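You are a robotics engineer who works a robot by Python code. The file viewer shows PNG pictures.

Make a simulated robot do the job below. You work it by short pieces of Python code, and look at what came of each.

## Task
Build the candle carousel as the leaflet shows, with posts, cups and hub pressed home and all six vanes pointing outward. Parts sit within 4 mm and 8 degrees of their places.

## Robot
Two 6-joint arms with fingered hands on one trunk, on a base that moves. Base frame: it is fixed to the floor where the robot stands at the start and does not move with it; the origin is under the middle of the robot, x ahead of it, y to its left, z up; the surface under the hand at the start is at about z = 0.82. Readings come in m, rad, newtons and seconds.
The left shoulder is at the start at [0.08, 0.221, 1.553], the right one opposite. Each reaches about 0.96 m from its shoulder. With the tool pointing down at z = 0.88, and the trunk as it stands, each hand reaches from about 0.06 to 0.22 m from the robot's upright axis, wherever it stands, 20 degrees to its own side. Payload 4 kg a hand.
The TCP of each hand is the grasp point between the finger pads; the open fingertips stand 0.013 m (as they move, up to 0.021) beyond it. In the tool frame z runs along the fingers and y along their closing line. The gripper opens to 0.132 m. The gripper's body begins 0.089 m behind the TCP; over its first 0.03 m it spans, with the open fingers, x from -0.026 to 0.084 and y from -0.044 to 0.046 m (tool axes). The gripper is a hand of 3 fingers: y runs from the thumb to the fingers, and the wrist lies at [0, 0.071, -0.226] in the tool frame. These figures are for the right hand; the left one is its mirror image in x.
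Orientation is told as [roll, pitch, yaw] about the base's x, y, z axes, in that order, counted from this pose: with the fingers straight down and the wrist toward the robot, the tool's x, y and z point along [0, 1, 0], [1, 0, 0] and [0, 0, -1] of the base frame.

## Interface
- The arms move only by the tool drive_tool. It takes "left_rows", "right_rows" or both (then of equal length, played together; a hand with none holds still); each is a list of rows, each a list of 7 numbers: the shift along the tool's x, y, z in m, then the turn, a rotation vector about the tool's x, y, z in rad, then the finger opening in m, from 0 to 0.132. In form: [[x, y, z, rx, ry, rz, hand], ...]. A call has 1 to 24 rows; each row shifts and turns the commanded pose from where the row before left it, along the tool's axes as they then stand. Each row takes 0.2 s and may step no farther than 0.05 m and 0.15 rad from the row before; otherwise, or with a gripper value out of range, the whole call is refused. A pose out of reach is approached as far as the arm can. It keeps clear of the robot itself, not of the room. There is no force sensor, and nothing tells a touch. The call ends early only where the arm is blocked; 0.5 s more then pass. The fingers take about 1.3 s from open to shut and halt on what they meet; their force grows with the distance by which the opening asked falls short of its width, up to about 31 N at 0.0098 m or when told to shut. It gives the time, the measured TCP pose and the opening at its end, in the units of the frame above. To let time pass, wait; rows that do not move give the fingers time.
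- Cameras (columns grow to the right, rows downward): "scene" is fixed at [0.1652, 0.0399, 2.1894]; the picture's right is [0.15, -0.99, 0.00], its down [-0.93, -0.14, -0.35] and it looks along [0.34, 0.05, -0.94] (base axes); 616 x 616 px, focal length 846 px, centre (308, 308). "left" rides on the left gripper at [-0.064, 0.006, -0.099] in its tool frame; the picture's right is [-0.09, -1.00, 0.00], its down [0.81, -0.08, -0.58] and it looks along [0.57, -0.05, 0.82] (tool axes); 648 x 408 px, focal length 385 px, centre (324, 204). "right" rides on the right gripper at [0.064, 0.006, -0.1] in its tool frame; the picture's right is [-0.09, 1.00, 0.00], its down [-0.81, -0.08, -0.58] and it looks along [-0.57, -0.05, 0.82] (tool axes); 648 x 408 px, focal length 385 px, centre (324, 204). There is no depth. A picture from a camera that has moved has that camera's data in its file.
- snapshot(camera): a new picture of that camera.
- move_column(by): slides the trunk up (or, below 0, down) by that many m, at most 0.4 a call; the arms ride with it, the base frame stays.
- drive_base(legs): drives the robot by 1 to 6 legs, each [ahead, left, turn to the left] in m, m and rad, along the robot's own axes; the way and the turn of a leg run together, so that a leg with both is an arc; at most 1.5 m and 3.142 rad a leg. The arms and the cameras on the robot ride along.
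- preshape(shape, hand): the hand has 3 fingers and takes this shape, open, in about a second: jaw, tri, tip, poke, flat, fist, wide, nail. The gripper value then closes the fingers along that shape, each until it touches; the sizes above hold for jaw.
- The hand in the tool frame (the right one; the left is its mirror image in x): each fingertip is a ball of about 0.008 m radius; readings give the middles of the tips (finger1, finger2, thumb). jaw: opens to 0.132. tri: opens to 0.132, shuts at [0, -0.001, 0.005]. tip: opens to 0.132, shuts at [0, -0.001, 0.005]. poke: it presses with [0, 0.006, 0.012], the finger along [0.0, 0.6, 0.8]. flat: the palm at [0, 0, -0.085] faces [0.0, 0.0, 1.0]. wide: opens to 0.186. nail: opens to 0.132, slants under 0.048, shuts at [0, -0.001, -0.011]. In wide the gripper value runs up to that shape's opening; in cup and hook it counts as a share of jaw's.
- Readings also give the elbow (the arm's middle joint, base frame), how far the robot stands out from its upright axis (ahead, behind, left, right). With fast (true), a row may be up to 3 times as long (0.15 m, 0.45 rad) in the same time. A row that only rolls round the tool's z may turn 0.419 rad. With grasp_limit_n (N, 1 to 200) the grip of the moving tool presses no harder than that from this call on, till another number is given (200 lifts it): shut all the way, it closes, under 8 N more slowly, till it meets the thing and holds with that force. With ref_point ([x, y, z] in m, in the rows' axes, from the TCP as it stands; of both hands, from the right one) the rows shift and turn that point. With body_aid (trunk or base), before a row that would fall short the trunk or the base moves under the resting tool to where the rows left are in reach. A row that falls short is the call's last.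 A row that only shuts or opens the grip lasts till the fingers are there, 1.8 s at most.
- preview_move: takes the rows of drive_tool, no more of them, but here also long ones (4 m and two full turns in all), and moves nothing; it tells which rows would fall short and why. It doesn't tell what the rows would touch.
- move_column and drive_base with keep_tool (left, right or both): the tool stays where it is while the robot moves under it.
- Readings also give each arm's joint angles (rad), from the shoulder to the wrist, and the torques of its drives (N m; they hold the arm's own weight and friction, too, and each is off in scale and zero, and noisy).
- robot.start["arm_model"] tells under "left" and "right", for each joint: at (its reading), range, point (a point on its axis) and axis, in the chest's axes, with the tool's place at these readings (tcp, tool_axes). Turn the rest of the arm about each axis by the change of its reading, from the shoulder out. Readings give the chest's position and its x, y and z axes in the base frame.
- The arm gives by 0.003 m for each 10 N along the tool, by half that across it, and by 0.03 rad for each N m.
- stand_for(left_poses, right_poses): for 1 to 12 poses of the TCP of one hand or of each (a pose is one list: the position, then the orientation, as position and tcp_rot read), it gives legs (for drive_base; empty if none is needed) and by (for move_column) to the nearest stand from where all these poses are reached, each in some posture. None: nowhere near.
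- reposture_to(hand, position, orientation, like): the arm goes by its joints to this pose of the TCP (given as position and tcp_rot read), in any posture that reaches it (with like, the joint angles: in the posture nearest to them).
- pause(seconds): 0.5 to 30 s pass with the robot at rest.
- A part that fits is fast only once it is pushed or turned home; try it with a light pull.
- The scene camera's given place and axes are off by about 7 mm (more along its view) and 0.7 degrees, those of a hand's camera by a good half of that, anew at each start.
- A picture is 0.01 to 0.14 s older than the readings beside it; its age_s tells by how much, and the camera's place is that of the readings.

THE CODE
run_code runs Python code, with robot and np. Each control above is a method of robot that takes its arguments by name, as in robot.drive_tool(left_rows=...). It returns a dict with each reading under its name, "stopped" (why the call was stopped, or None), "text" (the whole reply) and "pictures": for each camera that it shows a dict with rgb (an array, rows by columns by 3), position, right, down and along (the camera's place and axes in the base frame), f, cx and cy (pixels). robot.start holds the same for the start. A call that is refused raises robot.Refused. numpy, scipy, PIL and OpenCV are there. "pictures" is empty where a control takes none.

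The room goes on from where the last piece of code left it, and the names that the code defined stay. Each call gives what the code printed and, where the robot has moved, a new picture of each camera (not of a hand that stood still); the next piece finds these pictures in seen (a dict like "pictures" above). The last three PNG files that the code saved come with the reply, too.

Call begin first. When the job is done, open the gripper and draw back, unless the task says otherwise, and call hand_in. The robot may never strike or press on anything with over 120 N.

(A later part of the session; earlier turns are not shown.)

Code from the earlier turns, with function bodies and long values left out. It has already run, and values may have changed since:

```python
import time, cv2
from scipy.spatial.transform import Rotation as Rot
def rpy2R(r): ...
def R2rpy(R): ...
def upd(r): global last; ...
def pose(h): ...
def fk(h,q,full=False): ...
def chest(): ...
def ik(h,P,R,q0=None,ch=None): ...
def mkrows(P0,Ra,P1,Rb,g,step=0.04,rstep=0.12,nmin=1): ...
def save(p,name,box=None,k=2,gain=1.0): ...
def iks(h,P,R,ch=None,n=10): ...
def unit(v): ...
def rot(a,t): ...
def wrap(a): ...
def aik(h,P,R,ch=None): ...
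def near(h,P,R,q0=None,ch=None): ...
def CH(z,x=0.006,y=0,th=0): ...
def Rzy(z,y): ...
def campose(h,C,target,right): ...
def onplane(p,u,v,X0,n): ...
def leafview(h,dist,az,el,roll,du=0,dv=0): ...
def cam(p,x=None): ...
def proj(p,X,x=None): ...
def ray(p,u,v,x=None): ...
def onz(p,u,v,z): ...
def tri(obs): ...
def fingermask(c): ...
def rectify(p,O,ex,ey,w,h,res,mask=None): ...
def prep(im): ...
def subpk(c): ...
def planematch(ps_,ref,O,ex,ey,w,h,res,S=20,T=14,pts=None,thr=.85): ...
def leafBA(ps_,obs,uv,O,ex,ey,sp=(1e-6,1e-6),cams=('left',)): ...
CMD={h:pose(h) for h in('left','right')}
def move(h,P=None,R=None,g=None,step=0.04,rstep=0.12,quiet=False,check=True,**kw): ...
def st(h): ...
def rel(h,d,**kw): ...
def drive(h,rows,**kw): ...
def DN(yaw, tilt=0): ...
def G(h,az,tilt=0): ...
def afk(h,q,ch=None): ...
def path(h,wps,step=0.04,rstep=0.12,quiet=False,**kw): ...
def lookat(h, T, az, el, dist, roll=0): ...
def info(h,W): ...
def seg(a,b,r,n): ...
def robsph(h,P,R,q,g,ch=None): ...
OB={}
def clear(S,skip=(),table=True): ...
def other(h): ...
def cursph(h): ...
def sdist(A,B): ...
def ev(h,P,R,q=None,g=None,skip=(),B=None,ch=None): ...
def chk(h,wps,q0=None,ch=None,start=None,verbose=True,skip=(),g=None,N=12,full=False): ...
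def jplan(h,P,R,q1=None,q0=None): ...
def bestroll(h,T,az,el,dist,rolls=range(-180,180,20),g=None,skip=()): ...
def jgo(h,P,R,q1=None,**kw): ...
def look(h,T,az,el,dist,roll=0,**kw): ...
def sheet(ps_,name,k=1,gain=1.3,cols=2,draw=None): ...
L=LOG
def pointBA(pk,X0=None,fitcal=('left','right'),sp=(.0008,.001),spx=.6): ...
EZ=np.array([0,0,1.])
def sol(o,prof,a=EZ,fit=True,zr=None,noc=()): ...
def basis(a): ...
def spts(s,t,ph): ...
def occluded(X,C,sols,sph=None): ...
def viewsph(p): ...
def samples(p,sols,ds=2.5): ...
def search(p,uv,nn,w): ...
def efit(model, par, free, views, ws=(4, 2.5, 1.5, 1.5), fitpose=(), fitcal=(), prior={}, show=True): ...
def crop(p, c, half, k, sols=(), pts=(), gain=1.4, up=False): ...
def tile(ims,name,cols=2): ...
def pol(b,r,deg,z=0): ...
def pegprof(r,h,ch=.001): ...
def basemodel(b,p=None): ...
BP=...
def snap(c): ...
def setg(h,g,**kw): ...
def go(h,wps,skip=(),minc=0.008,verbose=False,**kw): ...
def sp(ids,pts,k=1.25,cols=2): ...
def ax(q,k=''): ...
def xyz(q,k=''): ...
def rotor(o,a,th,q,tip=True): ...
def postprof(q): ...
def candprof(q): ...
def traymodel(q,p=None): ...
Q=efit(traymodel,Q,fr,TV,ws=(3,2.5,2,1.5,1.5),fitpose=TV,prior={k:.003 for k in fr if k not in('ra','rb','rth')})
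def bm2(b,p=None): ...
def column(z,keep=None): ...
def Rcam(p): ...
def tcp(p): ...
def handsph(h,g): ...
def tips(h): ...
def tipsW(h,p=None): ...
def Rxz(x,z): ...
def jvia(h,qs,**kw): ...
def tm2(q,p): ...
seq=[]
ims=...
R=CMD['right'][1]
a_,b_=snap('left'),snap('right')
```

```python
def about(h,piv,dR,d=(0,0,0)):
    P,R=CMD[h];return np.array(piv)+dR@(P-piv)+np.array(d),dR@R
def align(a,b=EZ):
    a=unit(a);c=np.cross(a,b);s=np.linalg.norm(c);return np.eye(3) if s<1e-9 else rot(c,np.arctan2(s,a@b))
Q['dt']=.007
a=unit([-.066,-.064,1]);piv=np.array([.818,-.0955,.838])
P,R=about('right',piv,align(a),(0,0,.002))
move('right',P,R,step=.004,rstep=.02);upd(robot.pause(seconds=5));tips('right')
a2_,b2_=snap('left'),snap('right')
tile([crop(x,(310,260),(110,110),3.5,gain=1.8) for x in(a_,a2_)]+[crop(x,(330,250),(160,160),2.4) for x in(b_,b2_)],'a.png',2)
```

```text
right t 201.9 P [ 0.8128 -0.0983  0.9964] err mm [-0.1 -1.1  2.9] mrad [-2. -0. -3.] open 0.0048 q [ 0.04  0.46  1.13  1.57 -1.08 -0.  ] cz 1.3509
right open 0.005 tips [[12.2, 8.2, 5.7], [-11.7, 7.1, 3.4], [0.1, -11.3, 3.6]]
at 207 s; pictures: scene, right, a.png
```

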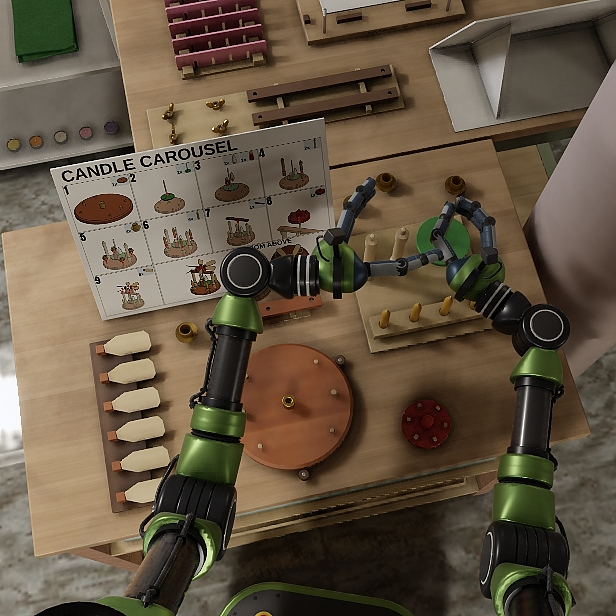

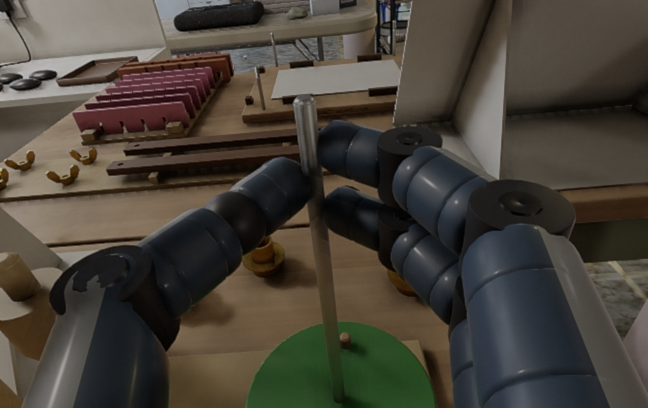

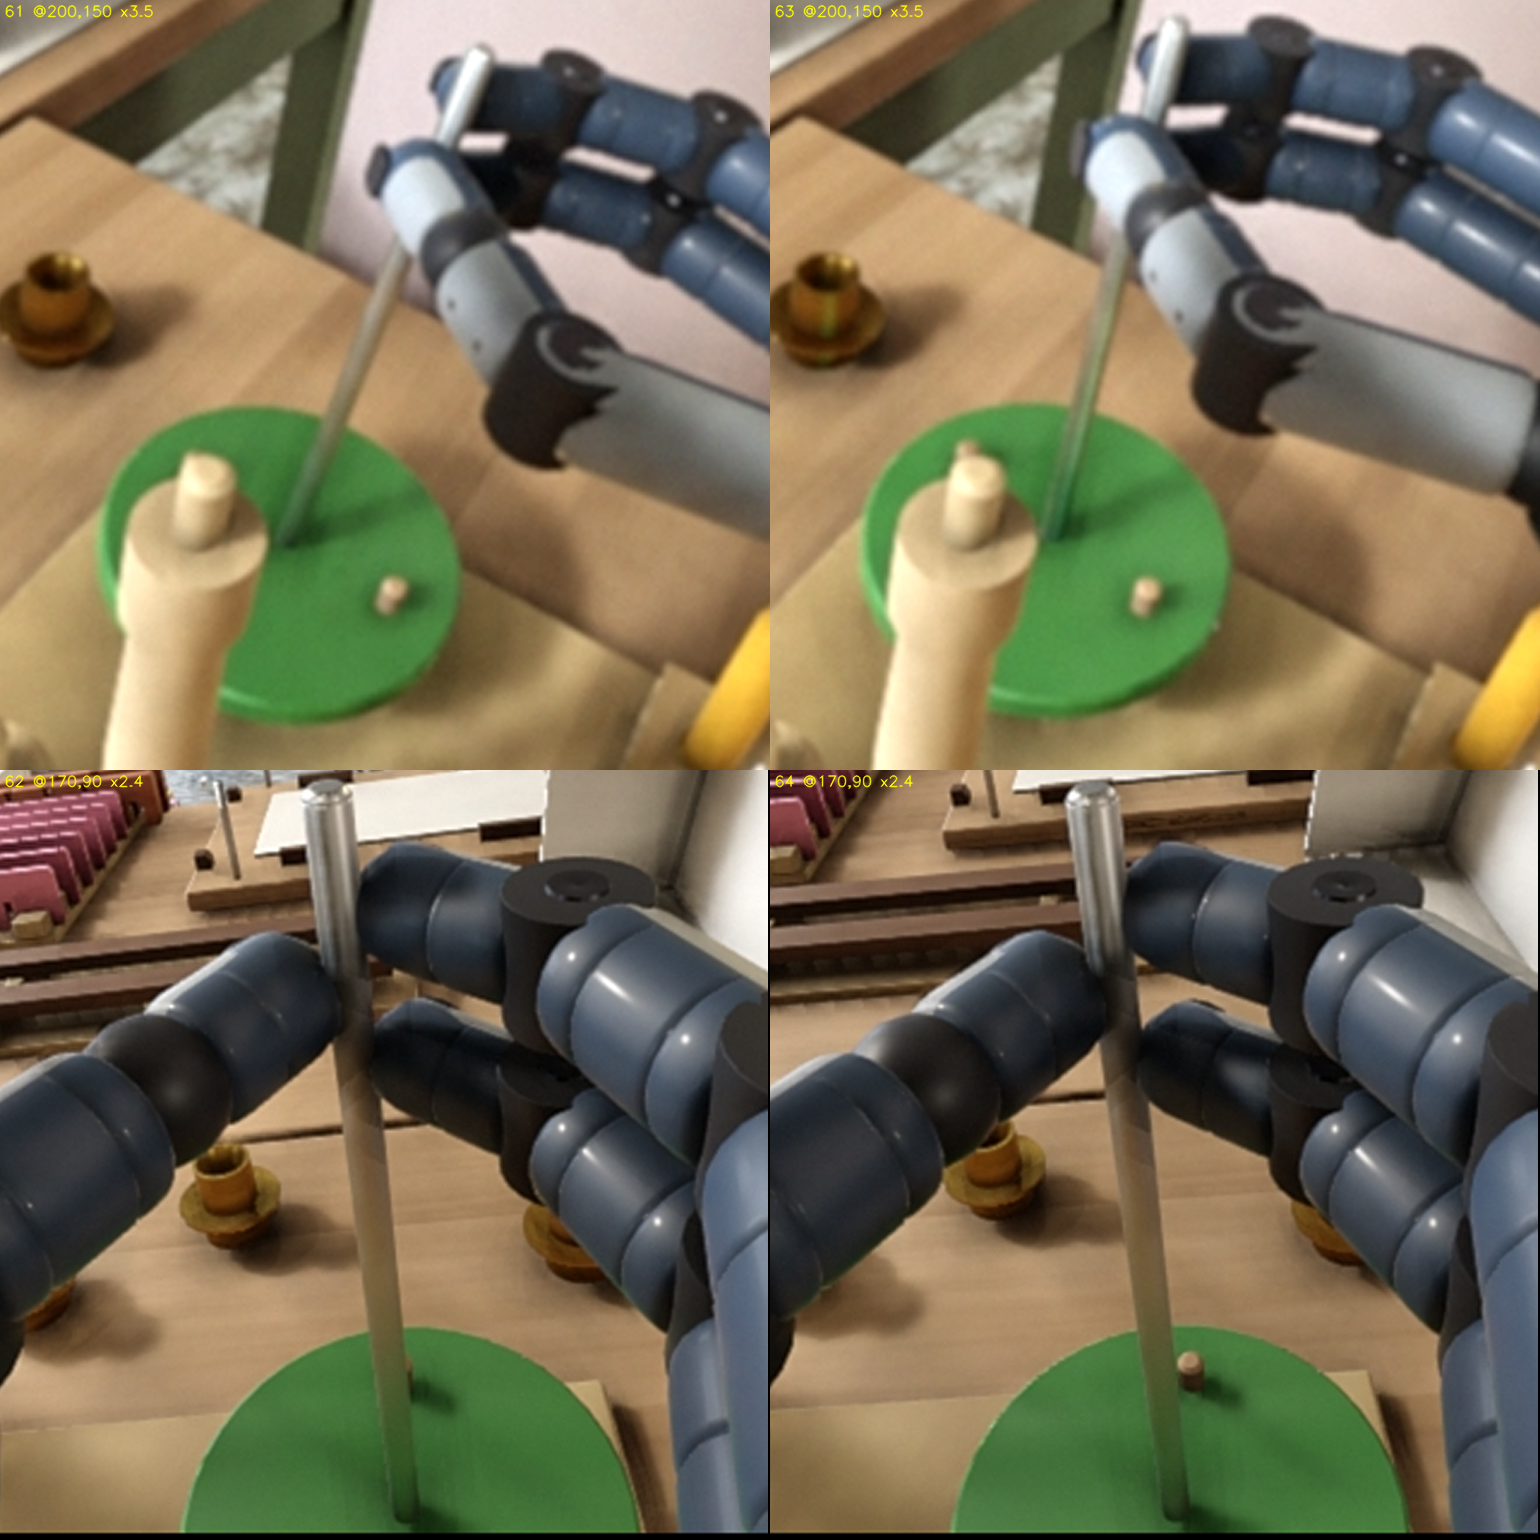

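```python
TB=pol(BP,0,0,.035)
for az,el,d in((-69,18,.23),(-55,18,.23)):
    print(az,el,d);bestroll('left',TB,az,el,d,(-180,-165,-150,150,165,0,-20,20))
```

```text
-69 18 0.23
-180 [ 0.39 -0.22  2.22 -2.55  1.23  0.15] 0.31 (0.05, 'base')
-165 [ 0.42 -0.32  2.23 -2.36  1.04 -0.16] 0.34 (0.037, 'base')
-150 [ 0.47 -0.39  2.2   1.08 -0.92  2.56] 0.37 (0.026, 'base')
-150 [ 0.47 -0.39  2.2  -2.07  0.92 -0.59] 0.37 (0.026, 'base')
150 [ 0.37 -0.02  2.08  0.45 -1.65 -2.57] 0.36 (0.027, 'base')
150 [ 0.37 -0.02  2.08 -2.7   1.65  0.57] 0.17 (0.027, 'base')
165 [ 0.38 -0.12  2.16  0.49 -1.45 -2.76] 0.25 (0.041, 'base')
165 [ 0.38 -0.12  2.16 -2.65  1.45  0.39] 0.21 (0.041, 'base')
-55 18 0.23
-180 [ 0.29 -0.39  2.34  0.33 -1.06 -2.69] 0.22 (0.05, 'base')
-180 [ 0.29 -0.39  2.34 -2.81  1.06  0.45] 0.05 (0.05, 'base')
-165 [ 0.28 -0.49  2.34 -2.7   0.77  0.18] 0.17 (0.037, 'base')
-150 [ 0.29 -0.57  2.31  0.77 -0.54  2.84] 0.16 (0.026, 'base')
-150 [ 0.29 -0.57  2.31 -2.37  0.54 -0.3 ] 0.26 (0.026, 'base')
150 [ 0.34 -0.17  2.23  0.32 -1.56 -2.35] 0.33 (0.027, 'base')
165 [ 0.31 -0.28  2.31  0.31 -1.32 -2.51] 0.26 (0.041, 'base')
at 207 s; pictures: none, as the robot has not moved
```

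```python
P,R=lookat('left',TB,-69,18,.23,165);q1=aik('left',P,R)[0][0]
Pm,Rm=P+[0,0,.1],R;qm=aik('left',Pm,Rm)[0][0];print(qm)
W=jplan('left',Pm,Rm,qm)
print(chk('left',W,verbose=False,full=True,N=2))
for i in(3,8,13,18,23,28): print(W[i][0] if i<len(W) else '')
```

```text
[ 0.3772  0.0337  2.3397  0.4959 -1.7344 -2.601 ]
(0.2258990204735265, (0.057, 'other'), np.float64(0.0641561616351744))
[0.7202 0.0233 1.1049]
[0.6825 0.0502 1.1268]
[0.6327 0.0686 1.1281]
[0.581  0.0883 1.1067]
[0.5333 0.1201 1.07  ]
[0.4893 0.1702 1.0311]
at 207 s; pictures: none, as the robot has not moved
```

```python
path('left',W+[(P,R)],step=.05,rstep=.145)
pl=snap('left');b3_=snap('right');tips('right')
tile([crop(x,(330,250),(160,160),2.4) for x in(b2_,b3_)],'a.png',2)
```

```text
left t 215.0 P [0.4503 0.2253 0.9082] err mm [-3.4  2.6  0.1] mrad [-2. -3. -4.] open 0.1318 q [ 0.4  -0.13  2.18  0.51 -1.45 -2.77] cz 1.3503
right open 0.0053 tips [[12.2, 8.2, 5.7], [-11.1, 8.0, 4.6], [0.0, -11.4, 2.7]]
at 215 s; pictures: scene, left, a.png
```

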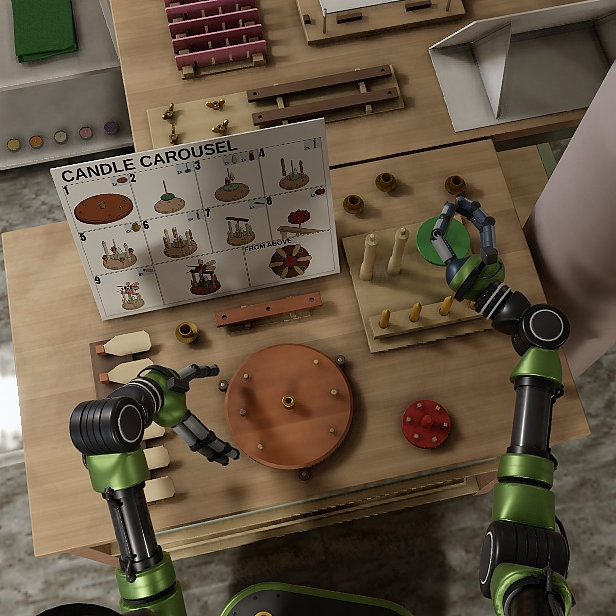

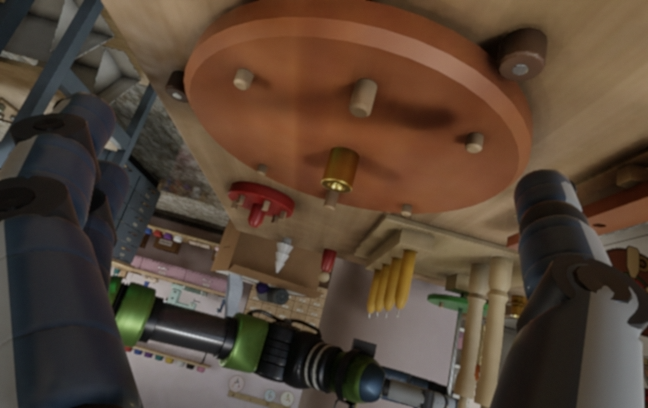

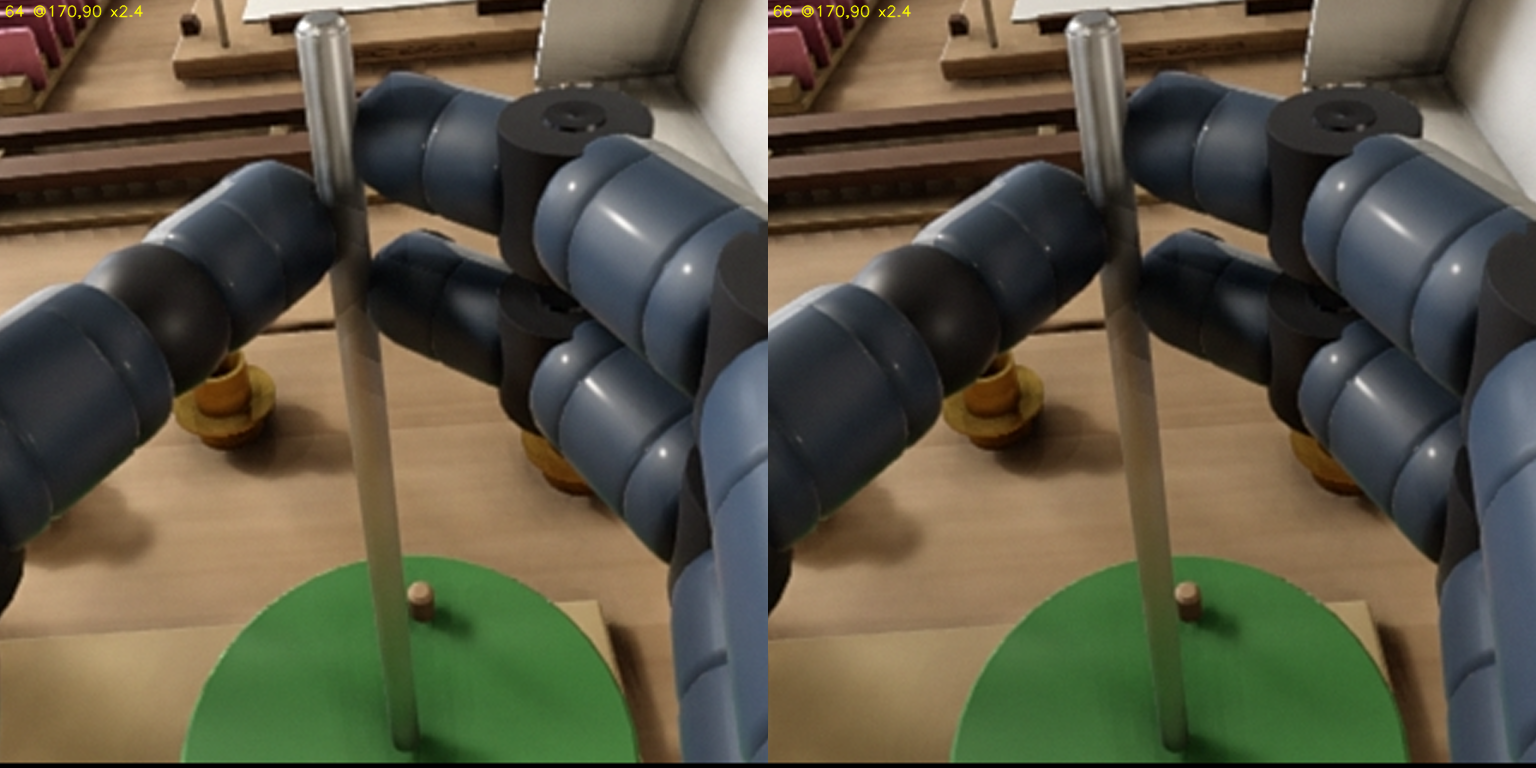

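```python
HELD={'left':None,'right':None}
def robsph(h,P,R,q,g,ch=None):
    H=handsph(h,g)
    if HELD[h] is not None: H=np.vstack([H,HELD[h]])
    H=np.c_[P+H[:,:3]@R.T,H[:,3]]
    _,_,E,W=afk(h,q,ch);cp,cR=ch if ch is not None else chest()
    S=cp+cR@np.array([0.0741,.2209*(1 if h=='left' else -1),0])
    return np.vstack([H,seg(W,E,.055,8),seg(E,S,.065,7)])
P0,Rr=CMD['right']
move('right',P0+[0,0,.045],step=.006);tips('right')
b4_=snap('right')
HELD['right']=np.vstack([seg([.03,0,.004],[-.165,0,.004],.004,20)]+[[[-.129,.041*np.cos(t),.004+.041*np.sin(t),.007]] for t in np.linspace(0,6.28,20)])
del OB['spindle'];OB['disc']=(.818,-.095,.025,.81,.85)
R2=rot(EZ,np.radians(11))@Rr
Ph=np.array([BP['x'],BP['y'],1.055])-.004*R2[:,2]
W=[(P0+[0,0,.115],Rr),(np.array([.70,-.125,1.11]),Rr),(np.array([.58,-.03,1.11]),R2),(Ph+[0,0,.03],R2),(Ph,R2)]
print(chk('right',W,full=True))
tile([crop(x,(330,250),(160,160),2.4) for x in(b3_,b4_)],'a.png',2)
```

```text
right t 217.0 P [ 0.813  -0.0971  1.0398] err mm [0.1 0.1 1.3] mrad [-2.  1. -3.] open 0.0053 q [ 0.04  0.45  1.25  1.5  -1.09  0.14] cz 1.3503
right open 0.0053 tips [[12.2, 8.2, 5.7], [-12.1, 7.3, 4.0], [0.0, -11.4, 2.7]]
wp [ 0.8129 -0.0972  1.1085] q [ 0.04  0.49  1.39  1.41 -1.11  0.34] margin 0.9 min 0.9 jump 0.02 clear (0.025, 'disc')
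wp [ 0.7   -0.125  1.11 ] q [ 0.11  0.2   1.82  1.38 -1.2   0.48] margin 0.74 min 0.74 jump 0.04 clear (0.027, 'candle2')
wp [ 0.58 -0.03  1.11] q [-0.04 -0.03  2.11  1.39 -1.24  0.53] margin 0.46 min 0.46 jump 0.04 clear (0.026, 'candle2')
wp [0.4918 0.1218 1.085 ] q [-0.57 -0.16  2.16  1.08 -0.77  0.63] margin 0.41 min 0.4 jump 0.05 clear (0.05, 'bearing')
wp [0.4918 0.1218 1.055 ] q [-0.57 -0.18  2.09  1.17 -0.73  0.51] margin 0.48 min 0.4 jump 0.05 clear (0.02, 'bearing')
(0.3950262871042405, (0.02, 'bearing'), np.float64(0.04779471316255968))
at 217 s; pictures: scene, right, a.png
```

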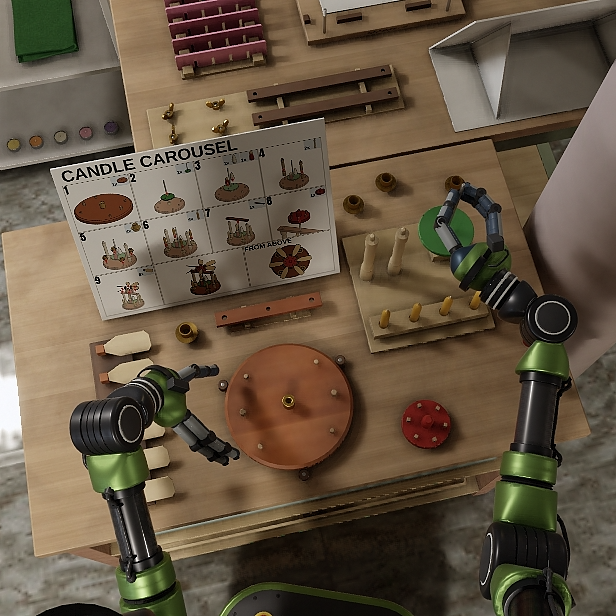

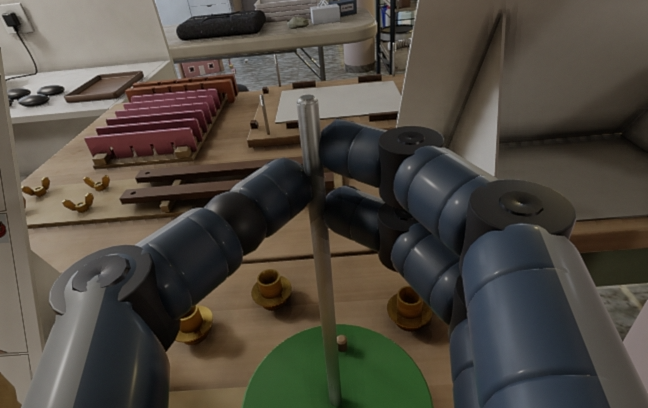

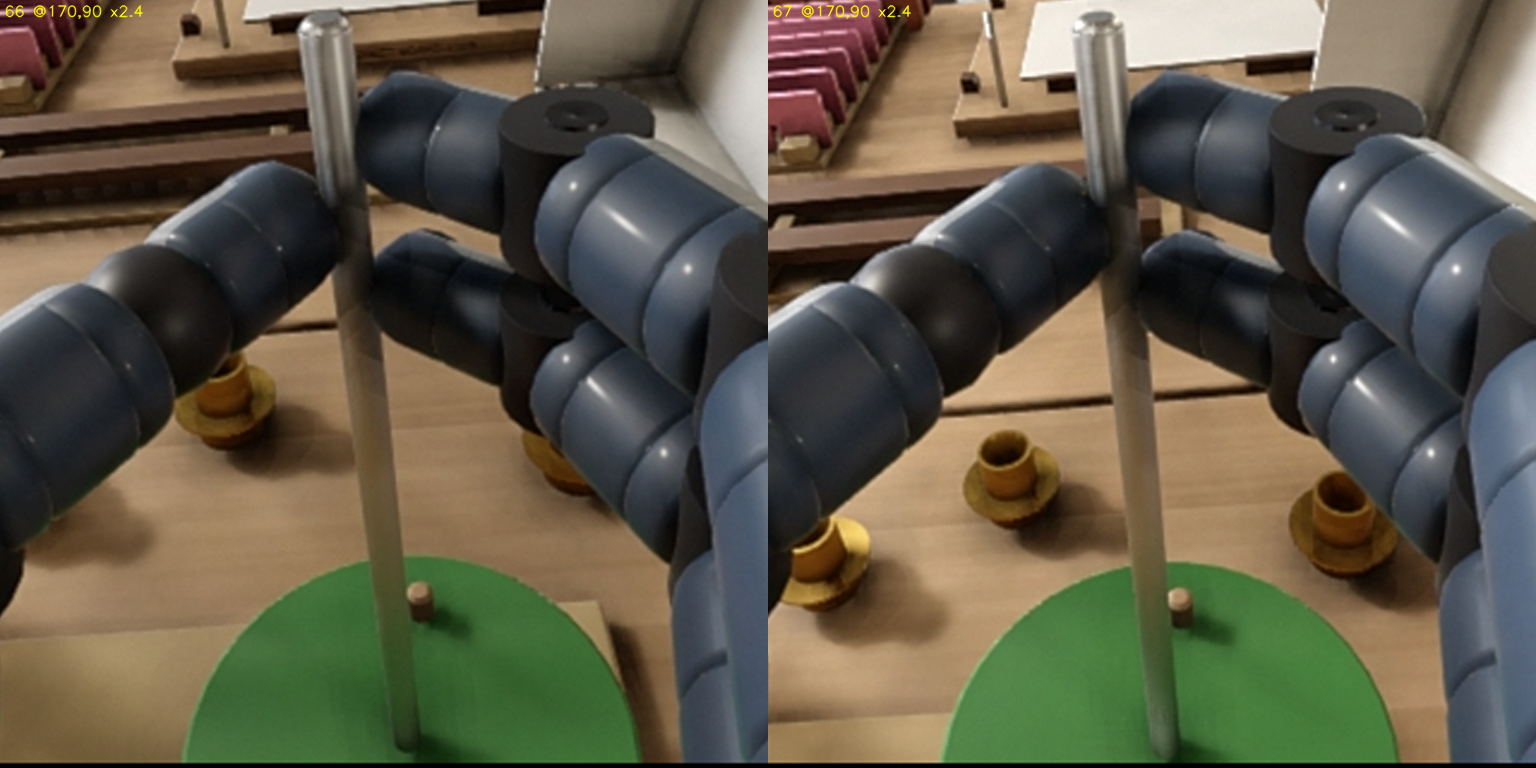

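```python
def smooth(h,wps,vmax=.02,rmax=.06,quiet=False,**kw):
    # each leg is eased in and out, one call a leg
    for P,R in wps:
        P0,Ra=CMD[h];P=np.array(P,float);rv=Rot.from_matrix(Ra.T@R).as_rotvec()
        N=int(min(24,max(2,np.ceil(1.57*max(np.linalg.norm(P-P0)/vmax,np.linalg.norm(rv)/rmax)))))
        s=.5-.5*np.cos(np.pi*np.arange(1,N+1)/N)
        path(h,[(P0+(P-P0)*t,Ra@Rot.from_rotvec(rv*t).as_matrix()) for t in s],step=.05,rstep=.15,quiet=True,**kw)
    if not quiet: st(h)
smooth('right',W,vmax=.018);tips('right')
pl=snap('left');pr=snap('right')
tile([crop(pl,(324,204),(200,204),2,up=True),crop(pr,(324,204),(200,204),2)],'a.png',2)
```

```text
right t 229.5 P [0.4912 0.1208 1.056 ] err mm [-0.6 -1.   1. ] mrad [-7.  2.  2.] open 0.0055 q [-0.58 -0.19  2.11  1.16 -0.74  0.52] cz 1.3507
right open 0.0055 tips [[12.2, 8.2, 5.7], [-12.2, 8.0, 4.2], [0.0, -11.4, 2.7]]
at 230 s; pictures: scene, right, a.png
```

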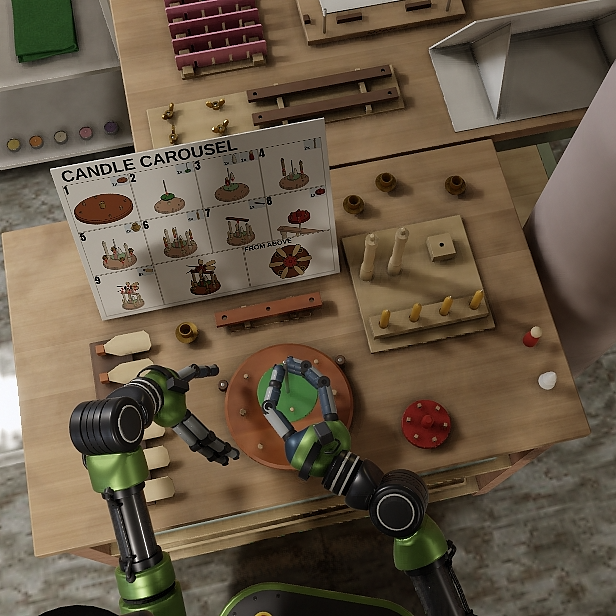

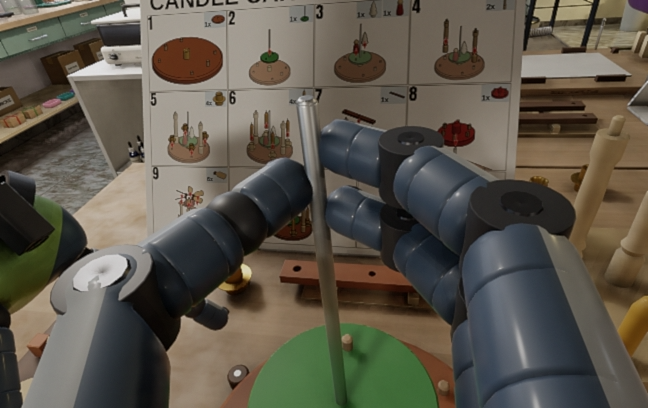

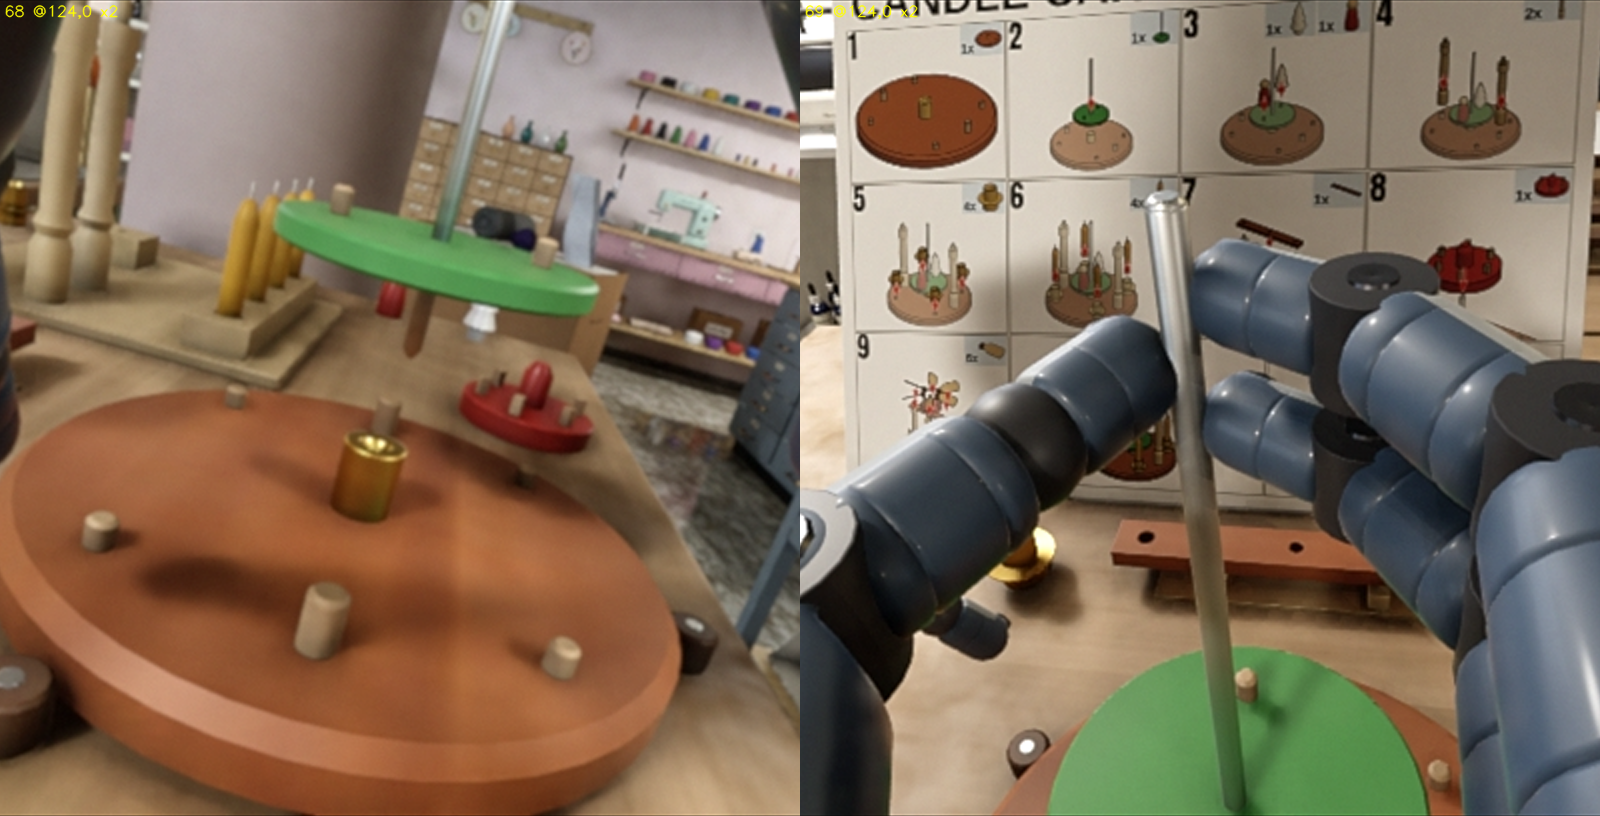

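```python
def rotor(o,a,th,q):
    e1,e2=basis(a);d=np.cos(th)*e1+np.sin(th)*e2
    S=[sol(o,[(-q['dt'],0),(-q['dt'],q['dR']-.001),(-q['dt']+.001,q['dR']),(-.001,q['dR']),(0,q['dR']-.001),(0,0)],a),
       sol(o,[(0,q['sr']),(q['sh']-.001,q['sr']),(q['sh'],q['sr']-.001),(q['sh'],0)],a)]
    S+=[sol(o+sg*q['dP']*d,pegprof(q['dpr'],q['dph'],.0007),a) for sg in(1,-1)]
    S+=[sol(o,[(-q['sl'],0),(-q['sl']+.003,q['sr']),(-q['dt'],q['sr'])],a,noc=(2,))]
    return S
Q['sl']=.036
def m_rot(q,p): return basemodel(BP)+rotor(xyz(q,'r'),ax(q,'r'),q['rth'],q)
q=dict(Q);q.update(rx=BP['x'],ry=BP['y'],rz=.93,ra=0,rb=0,rth=BP['th'])
efit(lambda q,p:basemodel(BP),q,[],[pl],fitpose=[pl],ws=(5,3,2))
X,e=tri([(pl,124+400-441/2,408-237/2),(pr,124+435/2,805/2)]);print(X,e)
q.update(rx=X[0],ry=X[1],rz=X[2])
q=efit(m_rot,q,['rx','ry','rz','ra','rb','rth','dt','sl','dR'],[pl,pr],fitpose=[pl,pr],ws=(6,4,3,2,1.5),prior=dict(rth=.2,ra=.05,rb=.05,dt=.002,sl=.003,dR=.001))
tipX=xyz(q,'r')-ax(q,'r')*q['sl'];print('tip - bearing top',(tipX-pol(BP,0,0,BP['hb']))*1e3)
tile([crop(pl,(324,204),(200,204),2,m_rot(q,0),up=True),crop(pr,(324,204),(200,204),2,m_rot(q,0))],'a.png',2)
```

```text
n [349] med [0.4]
[0.4913 0.1228 0.9323] [[-2.6, -2.3], [0.5, -2.6]]
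n [582, 252] med [0.42, 0.29]
rx=492.86(0.13) ry=122.76(0.24) rz=932.37(0.10) ra=14.04(1.33) rb=8.53(1.34) rth=410.51(5.30) dt=7.76(0.14) sl=36.77(0.29) dR=46.83(0.11)
tip - bearing top [-2.9172 -1.3802 30.2326]
at 230 s; pictures: a.png
```

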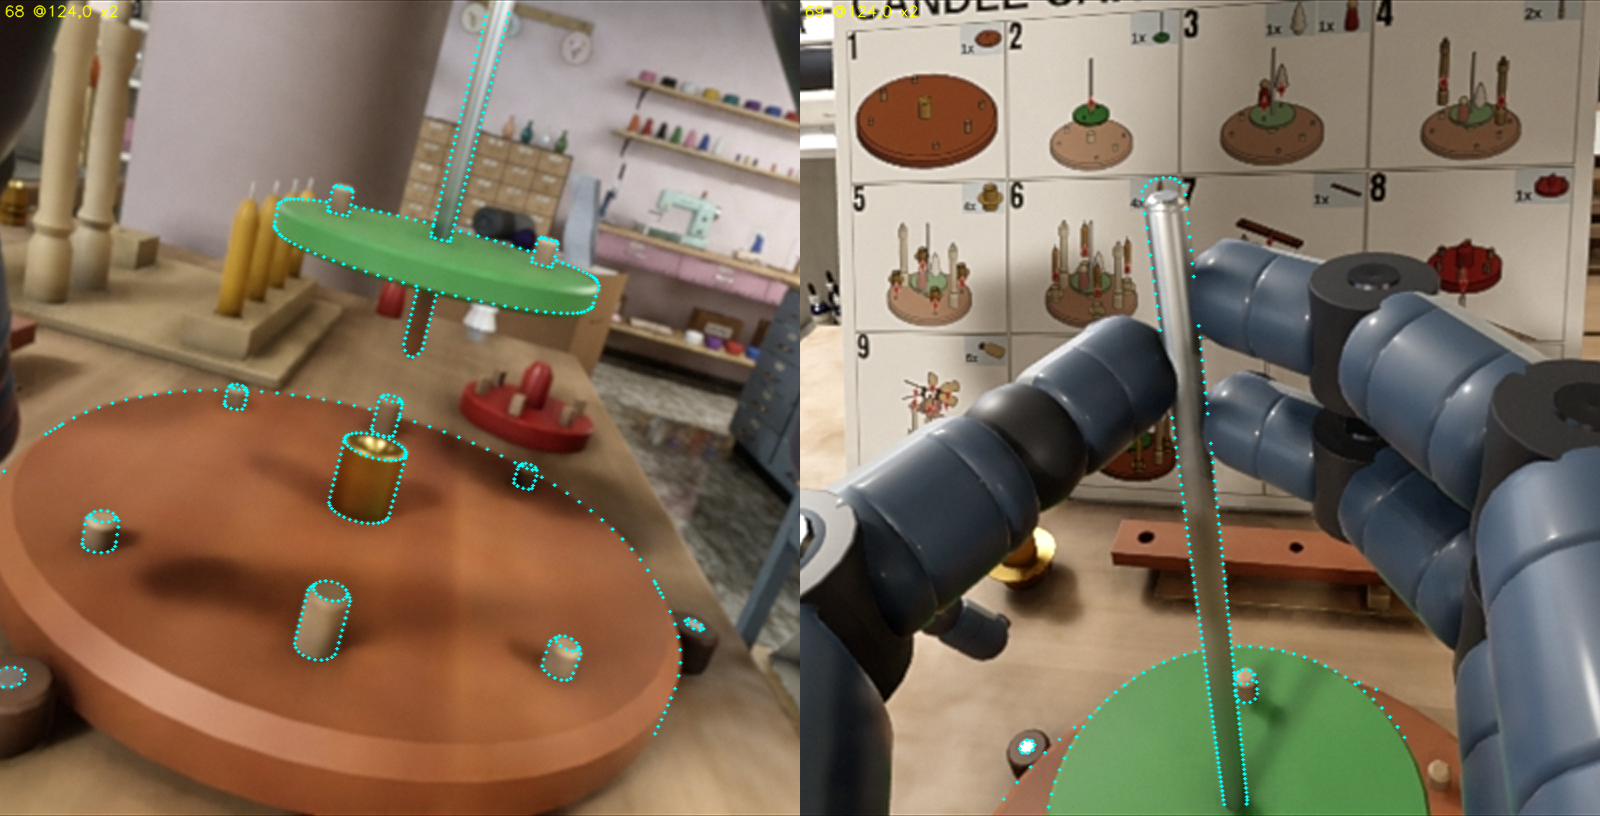

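```python
Q.update(dt=.0078,sl=.0368,dR=.0468,sh=.153)
tgt=pol(BP,0,0,BP['hb']+.004)
smooth('right',[about('right',tipX,align(ax(q,'r')),tgt-tipX)],vmax=.008)
pl=snap('left');pr=snap('right')
q.update(Q);q.update(rx=tgt[0],ry=tgt[1],rz=tgt[2]+Q['sl'],ra=0,rb=0,rth=.41)
pl['dp']=L[68]['dp'].copy()
q=efit(m_rot,q,['rx','ry','rz','ra','rb','rth'],[pl,pr],fitpose=[pl,pr],ws=(6,4,3,2,1.5),prior=dict(rth=.2,ra=.05,rb=.05))
tipX=xyz(q,'r')-ax(q,'r')*q['sl'];print('tip - bearing top',(tipX-pol(BP,0,0,BP['hb']))*1e3)
tile([crop(pl,tipX,(100,100),4,m_rot(q,0),up=True),crop(pr,(324,204),(200,204),2,m_rot(q,0))],'a.png',2)
```

```text
right t 231.1 P [0.491  0.1221 1.03  ] err mm [-1.5  0.3  1.3] mrad [-4.  4.  0.] open 0.0055 q [-0.58 -0.2   2.03  1.27 -0.7   0.38] cz 1.3507
n [614, 274] med [0.46, 0.31]
rx=494.62(0.11) ry=124.38(0.17) rz=906.04(0.09) ra=6.38(1.19) rb=2.43(1.17) rth=403.66(4.83)
tip - bearing top [-0.8758  0.4621  3.8669]
at 231 s; pictures: scene, right, a.png
```

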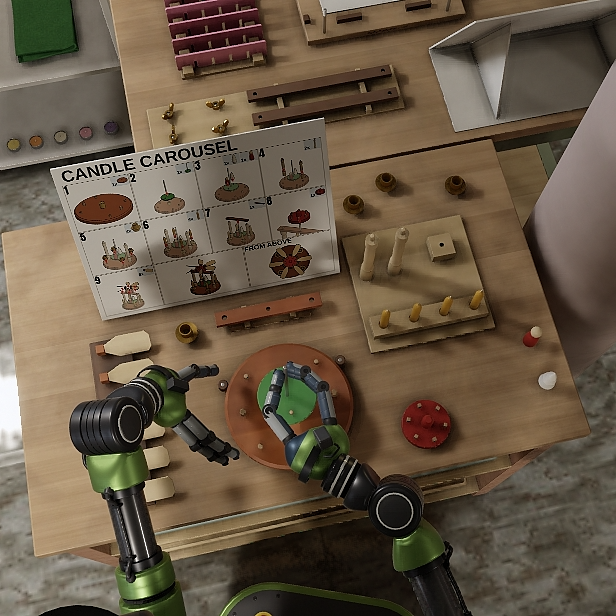

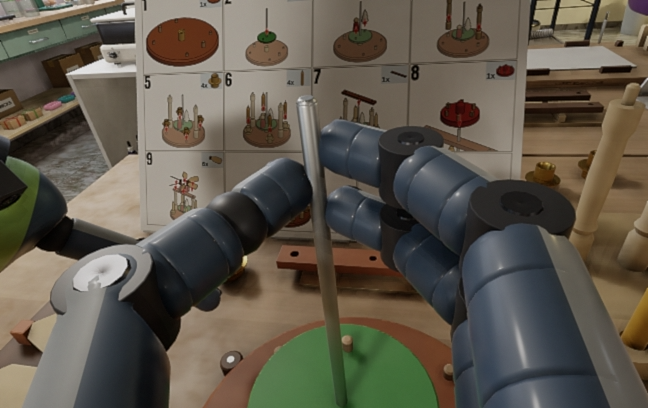

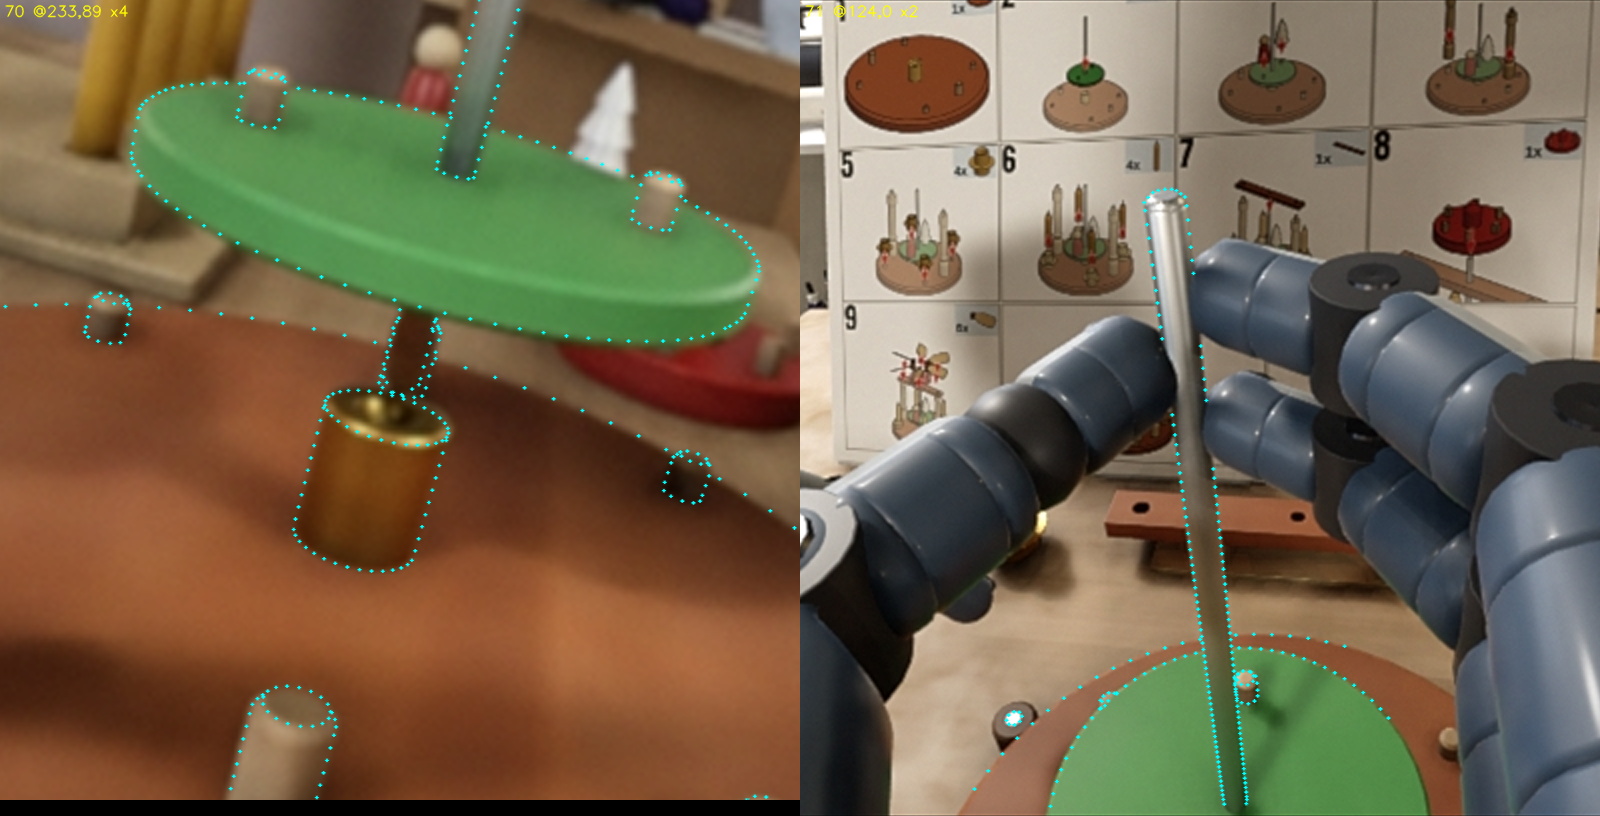

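```python
def samepose(p,p0): p['dp']=p0['dp'].copy()+np.r_[p0['position']-p['position'],Rot.from_matrix(Rcam(p0)@Rcam(p).T).as_rotvec()]
rel('right',[.0008,-.0003,-.002])
plref=pl;z=-.002
for dz in(.012,.005,.003,.003):
    rel('right',[0,0,-dz],step=.003,quiet=True);pl=snap('left');samepose(pl,plref)
    q['rz']-=dz*.8+(.002 if dz>.01 else 0)
    q=efit(m_rot,q,['rx','ry','rz','ra','rb'],[pl],ws=(5,3,1.5),prior=dict(ra=.01,rb=.01,rx=.001,ry=.001),show=False)
    tipX=xyz(q,'r')-ax(q,'r')*q['sl'];z-=dz;print('cmd',round(z*1e3+3.9,1),'tip',(tipX-pol(BP,0,0,BP['hb']))*1e3,q['ra'],q['rb']);tips('right')
    if tipX[2]-BP['z']-BP['hb']>z+.0039+.0015: break
tile([crop(pl,tipX,(100,100),4,m_rot(q,0),up=True)],'a.png',1)
```

```text
right t 231.6 P [0.4935 0.1221 1.0276] err mm [0.2 0.6 0.9] mrad [-4.  4.  0.] open 0.0055 q [-0.58 -0.2   2.02  1.28 -0.7   0.37] cz 1.3507
cmd -10.1 tip [ -0.4785   0.9466 -10.645 ] 0.0034696712315083543 -0.00982799407608595
right open 0.0055 tips [[12.2, 8.2, 5.7], [-12.2, 8.0, 4.2], [0.0, -11.4, 2.7]]
cmd -15.1 tip [ -0.8246   1.5053 -14.6875] 0.005830243968074617 0.0007808267173739759
right open 0.0055 tips [[12.2, 8.2, 5.7], [-12.2, 8.0, 4.2], [0.0, -11.4, 2.7]]
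cmd -18.1 tip [ -0.4736   1.7129 -18.2173] 0.001202440313403552 -0.0030860147014495553
right open 0.0055 tips [[12.2, 8.2, 5.7], [-12.2, 8.0, 4.2], [0.0, -11.4, 2.7]]
cmd -21.1 tip [ -0.8542   1.8385 -20.3194] 0.0009285882609069295 -0.00027795329733341185
right open 0.0054 tips [[12.2, 8.2, 5.7], [-12.2, 8.3, 5.5], [0.0, -11.4, 2.7]]
at 234 s; pictures: scene, right, a.png
```

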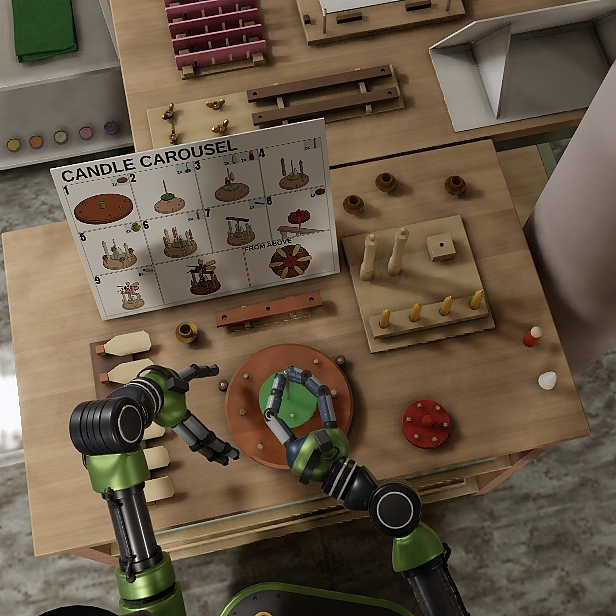

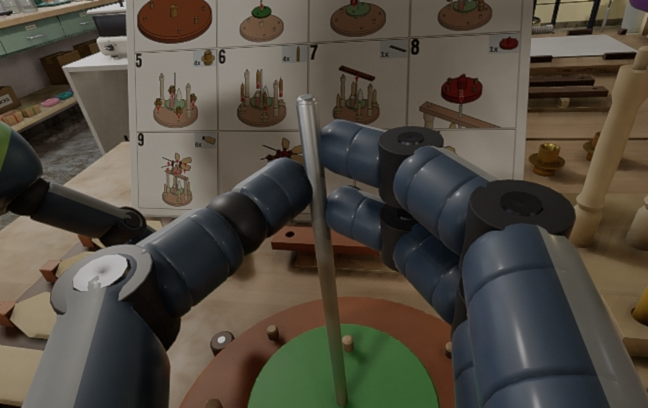

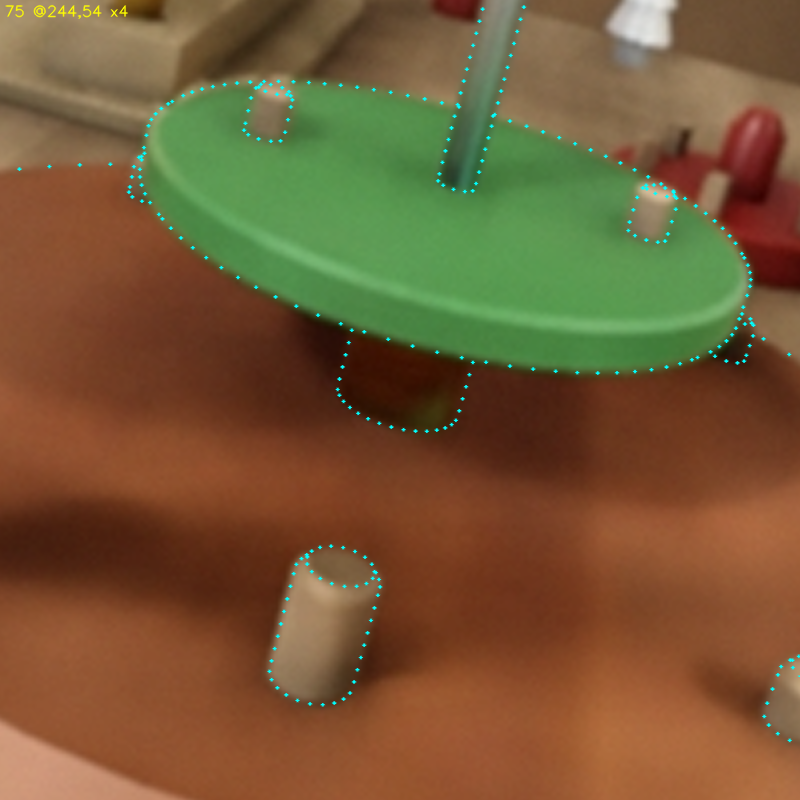

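```python
def shift(pa,pb,box):
    x0,y0,x1,y1=box;g=lambda p:cv2.cvtColor(p['rgb'],cv2.COLOR_RGB2GRAY).astype(np.float32)
    A=g(pa)[y0:y1,x0:x1];B=g(pb)[max(0,y0-20):y1+20,x0-20:x1+20];k=subpk(cv2.matchTemplate(B,A,cv2.TM_CCOEFF_NORMED))
    return None if k is None else (round(k[0]-20,2),round(k[1]-min(20,y0),2),round(k[2],2))
pr0=snap('right')
for dz in(.002,.002,.002,.002):
    rel('right',[0,0,-dz],step=.002,quiet=True);pl=snap('left');samepose(pl,plref);pr=snap('right')
    q=efit(m_rot,q,['rx','ry','rz','ra','rb'],[pl],ws=(5,3,1.5),prior=dict(ra=.01,rb=.01,rx=.0005,ry=.0005),show=False)
    tipX=xyz(q,'r')-ax(q,'r')*q['sl'];z-=dz;s_=shift(pr0,pr,(297,93,319,112));print('cmd',round(z*1e3+3.9,1),'tip',(tipX-pol(BP,0,0,BP['hb']))*1e3,s_);st('right')
    if s_ is None or s_[1]<-3: break
```

```text
cmd -23.1 tip [ -0.8185   2.0585 -20.2066] (np.float32(-1.39), np.float32(-4.32), 0.95)
right t 235.2 P [0.4937 0.1222 1.0037] err mm [0.4 0.7 2. ] mrad [-3.  1.  2.] open 0.0043 q [-0.57 -0.21  1.96  1.37 -0.68  0.25] cz 1.3515
at 235 s; pictures: scene
```

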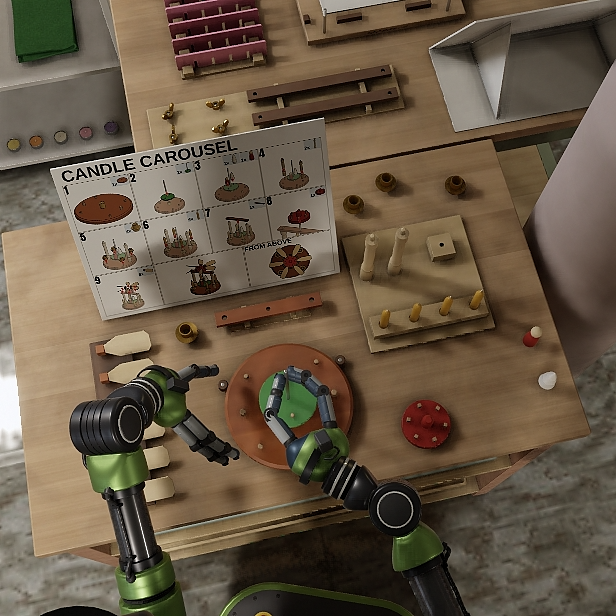

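```python
setg('right',.012);setg('right',.05);HELD['right']=None
R=CMD['right'][1]
move('right',CMD['right'][0]-.05*R[:,2]+[0,0,.01],step=.02)
setg('right',.132)
pl=snap('left');samepose(pl,plref);pr=snap('right')
q=efit(m_rot,q,['rx','ry','rz','ra','rb','rth'],[pl,pr],fitpose=[pl,pr],ws=(8,5,3,2,1.5),prior=dict(rth=.2,ra=.05,rb=.05,rx=.002,ry=.002))
tipX=xyz(q,'r')-ax(q,'r')*q['sl'];print('tip',(tipX-pol(BP,0,0,BP['hb']))*1e3)
tile([crop(pl,(324,204),(200,204),2,m_rot(q,0),up=True),crop(pr,(324,204),(200,204),2,m_rot(q,0))],'a.png',2)
```

```text
right t 238.5 P [0.4488 0.0962 1.0121] err mm [-1.6  0.4  1.6] mrad [-6.  6.  2.] open 0.049 q [-0.59 -0.34  2.09  1.36 -0.67  0.26] cz 1.3514
n [522, 491] med [0.4, 0.32]
rx=495.07(0.08) ry=124.03(0.09) rz=881.20(0.08) ra=8.66(1.03) rb=-0.62(1.02) rth=394.01(3.71)
tip [ -0.5139   0.2252 -20.9634]
at 240 s; pictures: scene, right, a.png
```

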